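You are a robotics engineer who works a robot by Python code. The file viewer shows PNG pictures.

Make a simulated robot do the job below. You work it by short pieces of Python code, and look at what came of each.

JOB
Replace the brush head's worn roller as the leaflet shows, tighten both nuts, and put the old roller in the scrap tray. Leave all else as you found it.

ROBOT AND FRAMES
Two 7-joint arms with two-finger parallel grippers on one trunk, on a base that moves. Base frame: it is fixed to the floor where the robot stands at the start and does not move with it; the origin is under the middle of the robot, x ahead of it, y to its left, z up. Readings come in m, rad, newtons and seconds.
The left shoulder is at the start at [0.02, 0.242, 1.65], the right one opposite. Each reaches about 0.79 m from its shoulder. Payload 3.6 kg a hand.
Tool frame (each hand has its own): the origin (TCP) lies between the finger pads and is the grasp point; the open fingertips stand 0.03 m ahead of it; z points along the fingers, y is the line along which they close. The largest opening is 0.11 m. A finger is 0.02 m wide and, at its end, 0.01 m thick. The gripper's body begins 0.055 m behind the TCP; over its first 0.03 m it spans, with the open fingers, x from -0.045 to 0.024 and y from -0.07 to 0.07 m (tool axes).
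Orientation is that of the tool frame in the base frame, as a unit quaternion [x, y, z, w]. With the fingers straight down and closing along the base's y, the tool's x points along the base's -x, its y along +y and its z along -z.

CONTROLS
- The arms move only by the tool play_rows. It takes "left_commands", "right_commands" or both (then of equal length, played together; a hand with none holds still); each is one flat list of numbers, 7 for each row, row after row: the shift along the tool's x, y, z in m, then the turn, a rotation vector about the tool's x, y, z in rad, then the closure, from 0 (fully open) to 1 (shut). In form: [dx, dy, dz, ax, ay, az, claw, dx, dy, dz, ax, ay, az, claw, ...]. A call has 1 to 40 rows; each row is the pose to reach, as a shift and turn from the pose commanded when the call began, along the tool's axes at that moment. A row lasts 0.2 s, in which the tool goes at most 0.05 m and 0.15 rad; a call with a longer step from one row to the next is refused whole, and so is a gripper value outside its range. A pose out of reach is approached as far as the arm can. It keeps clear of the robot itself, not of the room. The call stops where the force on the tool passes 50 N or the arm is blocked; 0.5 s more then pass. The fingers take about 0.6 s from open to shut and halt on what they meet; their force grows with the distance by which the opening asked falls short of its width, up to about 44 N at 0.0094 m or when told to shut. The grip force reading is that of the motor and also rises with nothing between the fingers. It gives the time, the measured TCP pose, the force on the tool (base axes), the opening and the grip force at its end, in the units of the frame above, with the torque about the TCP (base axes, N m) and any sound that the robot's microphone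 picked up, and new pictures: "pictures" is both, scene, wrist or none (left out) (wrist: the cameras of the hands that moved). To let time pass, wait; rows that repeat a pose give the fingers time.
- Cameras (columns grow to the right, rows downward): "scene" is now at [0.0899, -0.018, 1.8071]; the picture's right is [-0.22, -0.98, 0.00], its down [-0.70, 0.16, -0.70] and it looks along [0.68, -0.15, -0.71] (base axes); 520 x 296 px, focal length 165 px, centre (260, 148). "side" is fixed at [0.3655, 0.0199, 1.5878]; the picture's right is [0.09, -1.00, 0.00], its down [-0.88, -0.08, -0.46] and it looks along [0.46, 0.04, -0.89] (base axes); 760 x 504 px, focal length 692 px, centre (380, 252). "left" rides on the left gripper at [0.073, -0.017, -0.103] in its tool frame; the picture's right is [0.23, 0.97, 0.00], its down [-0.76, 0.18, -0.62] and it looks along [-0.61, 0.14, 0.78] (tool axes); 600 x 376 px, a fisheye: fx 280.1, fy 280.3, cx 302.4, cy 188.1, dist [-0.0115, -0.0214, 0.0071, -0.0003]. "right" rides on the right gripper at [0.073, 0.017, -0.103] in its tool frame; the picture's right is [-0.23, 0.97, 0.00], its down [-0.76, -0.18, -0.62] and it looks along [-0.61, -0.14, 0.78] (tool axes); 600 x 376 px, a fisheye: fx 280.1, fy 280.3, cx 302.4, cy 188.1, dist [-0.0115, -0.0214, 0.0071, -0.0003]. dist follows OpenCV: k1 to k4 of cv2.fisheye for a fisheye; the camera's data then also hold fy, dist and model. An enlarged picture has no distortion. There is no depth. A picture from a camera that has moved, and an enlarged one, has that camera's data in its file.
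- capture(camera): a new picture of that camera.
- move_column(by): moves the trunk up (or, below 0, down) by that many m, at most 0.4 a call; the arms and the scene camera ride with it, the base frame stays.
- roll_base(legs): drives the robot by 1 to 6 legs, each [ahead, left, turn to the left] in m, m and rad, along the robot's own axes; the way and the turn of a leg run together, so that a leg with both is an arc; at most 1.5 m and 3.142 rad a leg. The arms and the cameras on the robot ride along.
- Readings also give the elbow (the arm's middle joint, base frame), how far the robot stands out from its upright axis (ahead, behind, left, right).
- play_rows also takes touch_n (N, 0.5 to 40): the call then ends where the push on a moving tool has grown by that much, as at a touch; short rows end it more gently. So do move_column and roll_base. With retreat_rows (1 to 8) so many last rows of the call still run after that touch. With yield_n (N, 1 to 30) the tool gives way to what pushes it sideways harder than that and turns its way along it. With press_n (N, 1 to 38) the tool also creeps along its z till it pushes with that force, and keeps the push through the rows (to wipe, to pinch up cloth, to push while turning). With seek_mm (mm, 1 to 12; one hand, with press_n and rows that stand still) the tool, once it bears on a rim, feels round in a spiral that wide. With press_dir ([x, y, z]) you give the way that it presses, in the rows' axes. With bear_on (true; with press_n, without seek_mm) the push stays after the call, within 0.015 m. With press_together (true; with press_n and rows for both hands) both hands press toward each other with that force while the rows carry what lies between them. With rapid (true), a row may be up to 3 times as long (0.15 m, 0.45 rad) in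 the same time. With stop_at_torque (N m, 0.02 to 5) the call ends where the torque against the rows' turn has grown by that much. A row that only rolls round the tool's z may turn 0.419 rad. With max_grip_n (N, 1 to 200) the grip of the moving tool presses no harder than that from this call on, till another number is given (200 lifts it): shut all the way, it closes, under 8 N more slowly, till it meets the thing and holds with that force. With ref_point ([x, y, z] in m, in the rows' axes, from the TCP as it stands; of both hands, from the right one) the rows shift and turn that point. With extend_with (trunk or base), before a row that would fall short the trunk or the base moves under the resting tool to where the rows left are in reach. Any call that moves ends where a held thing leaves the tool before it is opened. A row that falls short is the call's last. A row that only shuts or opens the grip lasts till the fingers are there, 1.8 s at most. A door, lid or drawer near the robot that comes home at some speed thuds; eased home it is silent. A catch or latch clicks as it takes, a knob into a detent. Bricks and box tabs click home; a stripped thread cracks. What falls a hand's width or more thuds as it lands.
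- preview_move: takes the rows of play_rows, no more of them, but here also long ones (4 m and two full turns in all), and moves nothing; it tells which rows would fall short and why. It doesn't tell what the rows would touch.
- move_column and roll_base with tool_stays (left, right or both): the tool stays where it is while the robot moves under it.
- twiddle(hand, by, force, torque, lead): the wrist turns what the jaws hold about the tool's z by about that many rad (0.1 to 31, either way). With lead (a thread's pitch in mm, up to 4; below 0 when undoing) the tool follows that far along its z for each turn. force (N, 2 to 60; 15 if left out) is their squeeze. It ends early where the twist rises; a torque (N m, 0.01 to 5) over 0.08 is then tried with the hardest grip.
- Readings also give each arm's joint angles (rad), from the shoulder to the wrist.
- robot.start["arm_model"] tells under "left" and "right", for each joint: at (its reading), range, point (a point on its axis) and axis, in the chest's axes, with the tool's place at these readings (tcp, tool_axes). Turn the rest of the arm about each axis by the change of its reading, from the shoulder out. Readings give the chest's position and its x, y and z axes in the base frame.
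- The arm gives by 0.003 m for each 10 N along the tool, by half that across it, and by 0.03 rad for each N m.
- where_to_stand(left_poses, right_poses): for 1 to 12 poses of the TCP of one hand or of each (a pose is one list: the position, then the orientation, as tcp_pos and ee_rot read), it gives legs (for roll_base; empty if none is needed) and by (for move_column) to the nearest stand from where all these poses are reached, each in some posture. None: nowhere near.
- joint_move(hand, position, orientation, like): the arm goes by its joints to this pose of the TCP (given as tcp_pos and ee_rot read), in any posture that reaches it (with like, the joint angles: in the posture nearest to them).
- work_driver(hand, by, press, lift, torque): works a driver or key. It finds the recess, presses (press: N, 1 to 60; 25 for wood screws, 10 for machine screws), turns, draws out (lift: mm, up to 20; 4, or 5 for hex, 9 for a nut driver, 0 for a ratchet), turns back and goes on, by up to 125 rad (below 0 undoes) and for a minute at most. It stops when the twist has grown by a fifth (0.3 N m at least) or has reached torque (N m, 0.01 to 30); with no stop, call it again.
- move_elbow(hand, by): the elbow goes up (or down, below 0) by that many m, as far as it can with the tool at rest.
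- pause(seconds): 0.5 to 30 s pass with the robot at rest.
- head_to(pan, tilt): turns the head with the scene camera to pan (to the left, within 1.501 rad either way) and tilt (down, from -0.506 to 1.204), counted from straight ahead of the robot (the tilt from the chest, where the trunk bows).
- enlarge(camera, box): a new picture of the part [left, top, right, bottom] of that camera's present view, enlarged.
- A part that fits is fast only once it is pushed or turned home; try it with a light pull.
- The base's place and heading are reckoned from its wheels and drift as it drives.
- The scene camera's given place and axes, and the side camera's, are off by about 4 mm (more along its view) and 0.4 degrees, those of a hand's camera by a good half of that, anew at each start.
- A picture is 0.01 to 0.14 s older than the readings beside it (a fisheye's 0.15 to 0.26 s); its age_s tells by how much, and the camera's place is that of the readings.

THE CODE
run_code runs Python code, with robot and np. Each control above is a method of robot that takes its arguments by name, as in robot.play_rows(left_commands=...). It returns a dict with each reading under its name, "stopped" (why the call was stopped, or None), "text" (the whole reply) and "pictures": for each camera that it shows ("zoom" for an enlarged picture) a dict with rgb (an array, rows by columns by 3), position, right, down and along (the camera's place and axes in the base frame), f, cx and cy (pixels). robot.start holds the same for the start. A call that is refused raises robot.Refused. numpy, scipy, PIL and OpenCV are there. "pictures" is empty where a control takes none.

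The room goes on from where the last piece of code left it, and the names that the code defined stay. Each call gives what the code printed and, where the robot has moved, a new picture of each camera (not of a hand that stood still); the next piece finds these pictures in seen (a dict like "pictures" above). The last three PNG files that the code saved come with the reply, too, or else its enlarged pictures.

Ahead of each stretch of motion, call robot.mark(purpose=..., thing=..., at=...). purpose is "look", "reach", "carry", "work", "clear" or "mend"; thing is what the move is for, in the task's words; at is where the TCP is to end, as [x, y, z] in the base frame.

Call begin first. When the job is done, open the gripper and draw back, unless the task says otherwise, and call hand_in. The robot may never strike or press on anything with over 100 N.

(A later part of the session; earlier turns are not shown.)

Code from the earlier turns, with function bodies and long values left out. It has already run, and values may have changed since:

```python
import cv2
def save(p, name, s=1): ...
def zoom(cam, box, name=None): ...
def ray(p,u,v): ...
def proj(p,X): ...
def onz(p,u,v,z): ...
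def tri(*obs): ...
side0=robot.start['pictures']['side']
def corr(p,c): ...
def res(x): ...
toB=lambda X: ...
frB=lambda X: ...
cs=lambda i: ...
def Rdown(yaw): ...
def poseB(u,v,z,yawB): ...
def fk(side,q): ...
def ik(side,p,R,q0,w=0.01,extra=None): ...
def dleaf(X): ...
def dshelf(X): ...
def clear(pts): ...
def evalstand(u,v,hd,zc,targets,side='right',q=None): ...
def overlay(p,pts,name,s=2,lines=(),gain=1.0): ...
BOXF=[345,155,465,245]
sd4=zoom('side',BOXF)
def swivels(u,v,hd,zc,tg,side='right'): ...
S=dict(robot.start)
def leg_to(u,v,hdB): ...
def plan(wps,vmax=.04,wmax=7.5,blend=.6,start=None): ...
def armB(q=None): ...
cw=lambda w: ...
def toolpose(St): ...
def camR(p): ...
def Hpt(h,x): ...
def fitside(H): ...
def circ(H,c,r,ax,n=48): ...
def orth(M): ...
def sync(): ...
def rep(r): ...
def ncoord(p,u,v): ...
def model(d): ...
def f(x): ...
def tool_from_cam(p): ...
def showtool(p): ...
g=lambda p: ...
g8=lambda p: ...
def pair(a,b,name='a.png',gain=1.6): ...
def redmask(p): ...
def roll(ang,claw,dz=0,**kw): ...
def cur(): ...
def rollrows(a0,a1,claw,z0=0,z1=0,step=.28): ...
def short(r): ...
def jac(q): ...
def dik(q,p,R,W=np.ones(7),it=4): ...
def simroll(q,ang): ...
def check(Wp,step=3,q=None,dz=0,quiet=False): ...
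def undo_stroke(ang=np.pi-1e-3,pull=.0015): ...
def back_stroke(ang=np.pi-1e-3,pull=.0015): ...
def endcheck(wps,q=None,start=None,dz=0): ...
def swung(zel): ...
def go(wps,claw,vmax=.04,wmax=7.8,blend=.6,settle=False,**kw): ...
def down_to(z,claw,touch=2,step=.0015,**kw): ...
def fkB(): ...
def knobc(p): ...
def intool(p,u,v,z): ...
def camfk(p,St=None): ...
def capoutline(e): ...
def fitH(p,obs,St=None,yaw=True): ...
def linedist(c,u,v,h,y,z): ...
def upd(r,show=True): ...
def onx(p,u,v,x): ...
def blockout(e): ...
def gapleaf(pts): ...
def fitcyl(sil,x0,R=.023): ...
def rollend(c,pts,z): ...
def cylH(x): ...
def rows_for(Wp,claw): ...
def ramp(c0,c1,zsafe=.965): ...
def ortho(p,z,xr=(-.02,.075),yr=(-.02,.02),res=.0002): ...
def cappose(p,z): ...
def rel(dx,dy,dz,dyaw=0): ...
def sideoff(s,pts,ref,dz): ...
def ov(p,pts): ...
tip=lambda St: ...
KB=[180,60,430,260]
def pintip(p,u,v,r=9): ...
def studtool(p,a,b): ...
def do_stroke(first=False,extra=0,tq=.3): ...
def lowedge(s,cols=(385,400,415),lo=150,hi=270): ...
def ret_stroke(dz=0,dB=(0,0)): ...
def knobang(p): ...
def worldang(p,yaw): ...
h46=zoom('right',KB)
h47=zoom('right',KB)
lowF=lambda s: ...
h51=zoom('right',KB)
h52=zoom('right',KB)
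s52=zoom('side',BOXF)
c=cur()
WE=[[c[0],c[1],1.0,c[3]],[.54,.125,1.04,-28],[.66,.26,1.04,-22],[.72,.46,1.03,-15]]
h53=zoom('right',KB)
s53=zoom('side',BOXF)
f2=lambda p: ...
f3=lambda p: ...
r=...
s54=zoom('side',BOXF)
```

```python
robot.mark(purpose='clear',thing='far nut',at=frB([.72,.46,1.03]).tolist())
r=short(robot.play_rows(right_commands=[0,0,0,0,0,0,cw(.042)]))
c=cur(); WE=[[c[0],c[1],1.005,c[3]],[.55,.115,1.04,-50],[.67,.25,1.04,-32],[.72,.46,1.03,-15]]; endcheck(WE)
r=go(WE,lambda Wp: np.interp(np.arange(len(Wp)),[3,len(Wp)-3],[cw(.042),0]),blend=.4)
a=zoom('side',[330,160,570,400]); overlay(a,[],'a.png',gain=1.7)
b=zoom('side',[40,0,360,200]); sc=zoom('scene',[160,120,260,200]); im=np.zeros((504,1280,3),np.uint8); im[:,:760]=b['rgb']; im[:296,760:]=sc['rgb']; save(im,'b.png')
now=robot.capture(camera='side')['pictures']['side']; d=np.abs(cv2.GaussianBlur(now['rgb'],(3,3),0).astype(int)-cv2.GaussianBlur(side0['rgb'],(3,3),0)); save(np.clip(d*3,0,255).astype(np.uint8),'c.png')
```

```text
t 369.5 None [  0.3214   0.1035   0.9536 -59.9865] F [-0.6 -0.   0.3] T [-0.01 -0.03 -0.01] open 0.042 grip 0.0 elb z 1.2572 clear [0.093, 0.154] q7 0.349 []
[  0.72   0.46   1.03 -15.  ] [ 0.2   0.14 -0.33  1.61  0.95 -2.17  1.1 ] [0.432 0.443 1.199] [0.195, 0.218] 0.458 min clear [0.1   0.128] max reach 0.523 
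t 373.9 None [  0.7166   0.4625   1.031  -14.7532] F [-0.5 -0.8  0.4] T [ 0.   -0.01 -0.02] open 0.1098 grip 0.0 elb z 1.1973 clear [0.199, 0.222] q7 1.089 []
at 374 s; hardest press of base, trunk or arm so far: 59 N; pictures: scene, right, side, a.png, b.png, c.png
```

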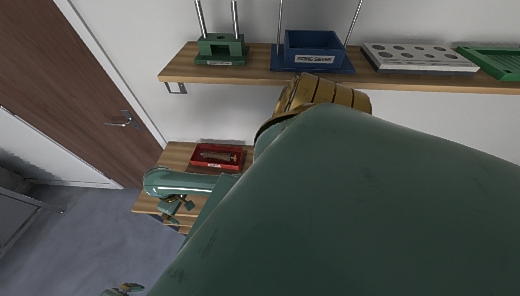

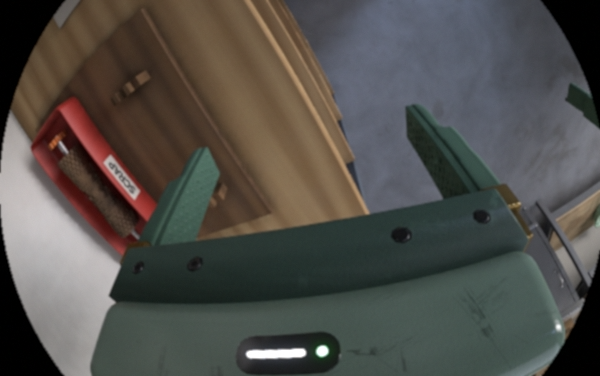

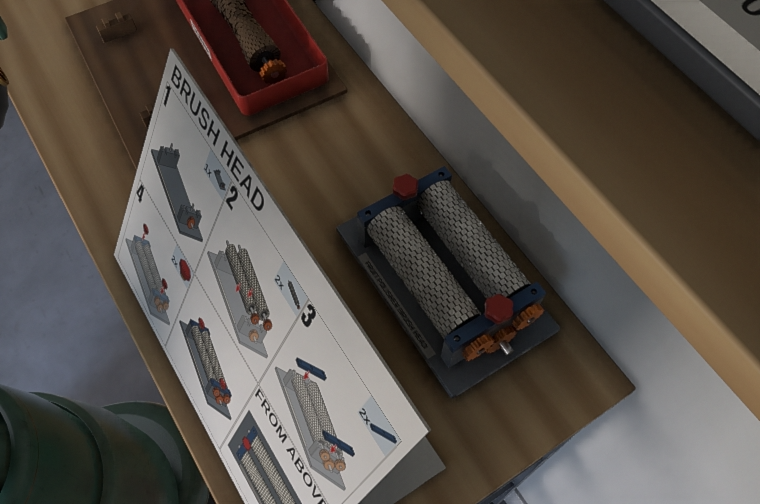

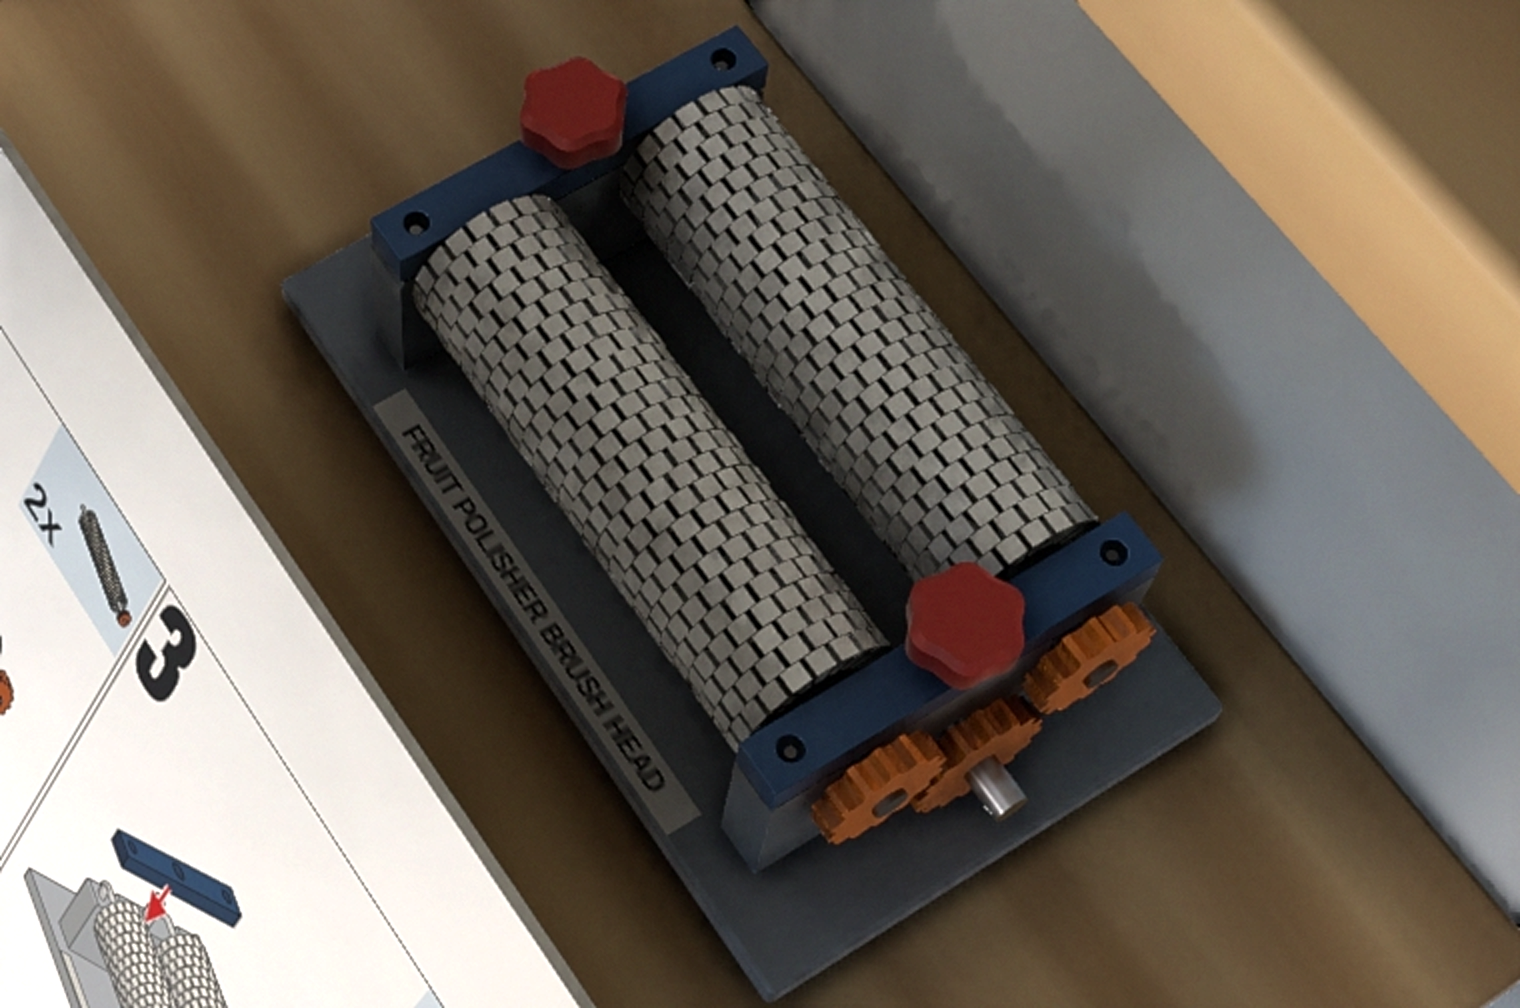

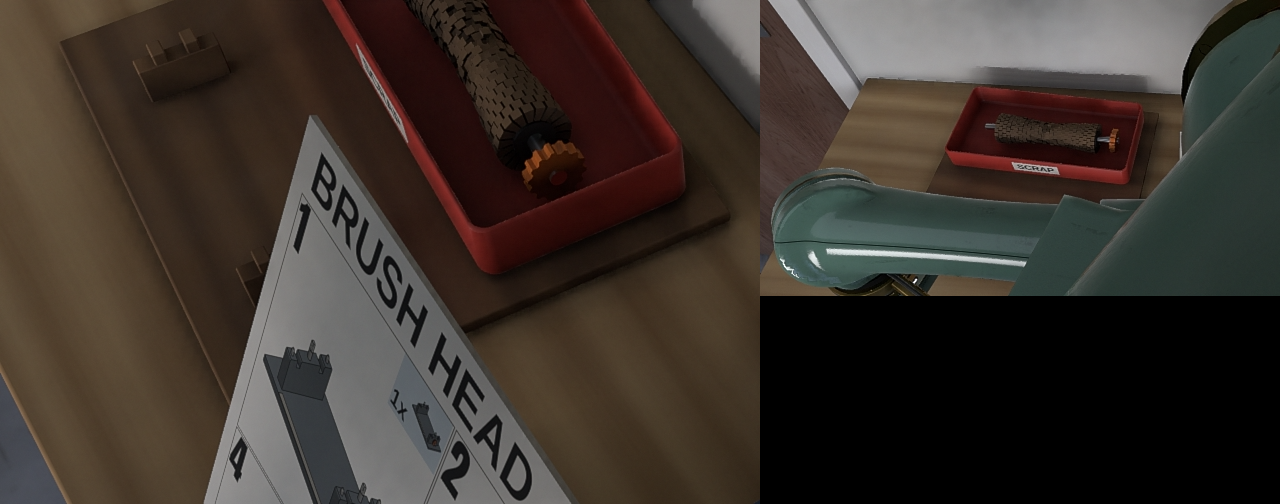

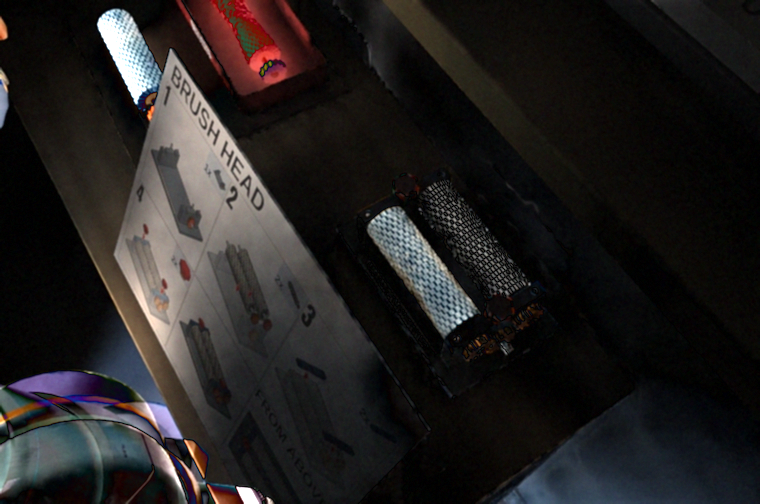

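Request:
hand_in()

```text
Handed in.
```

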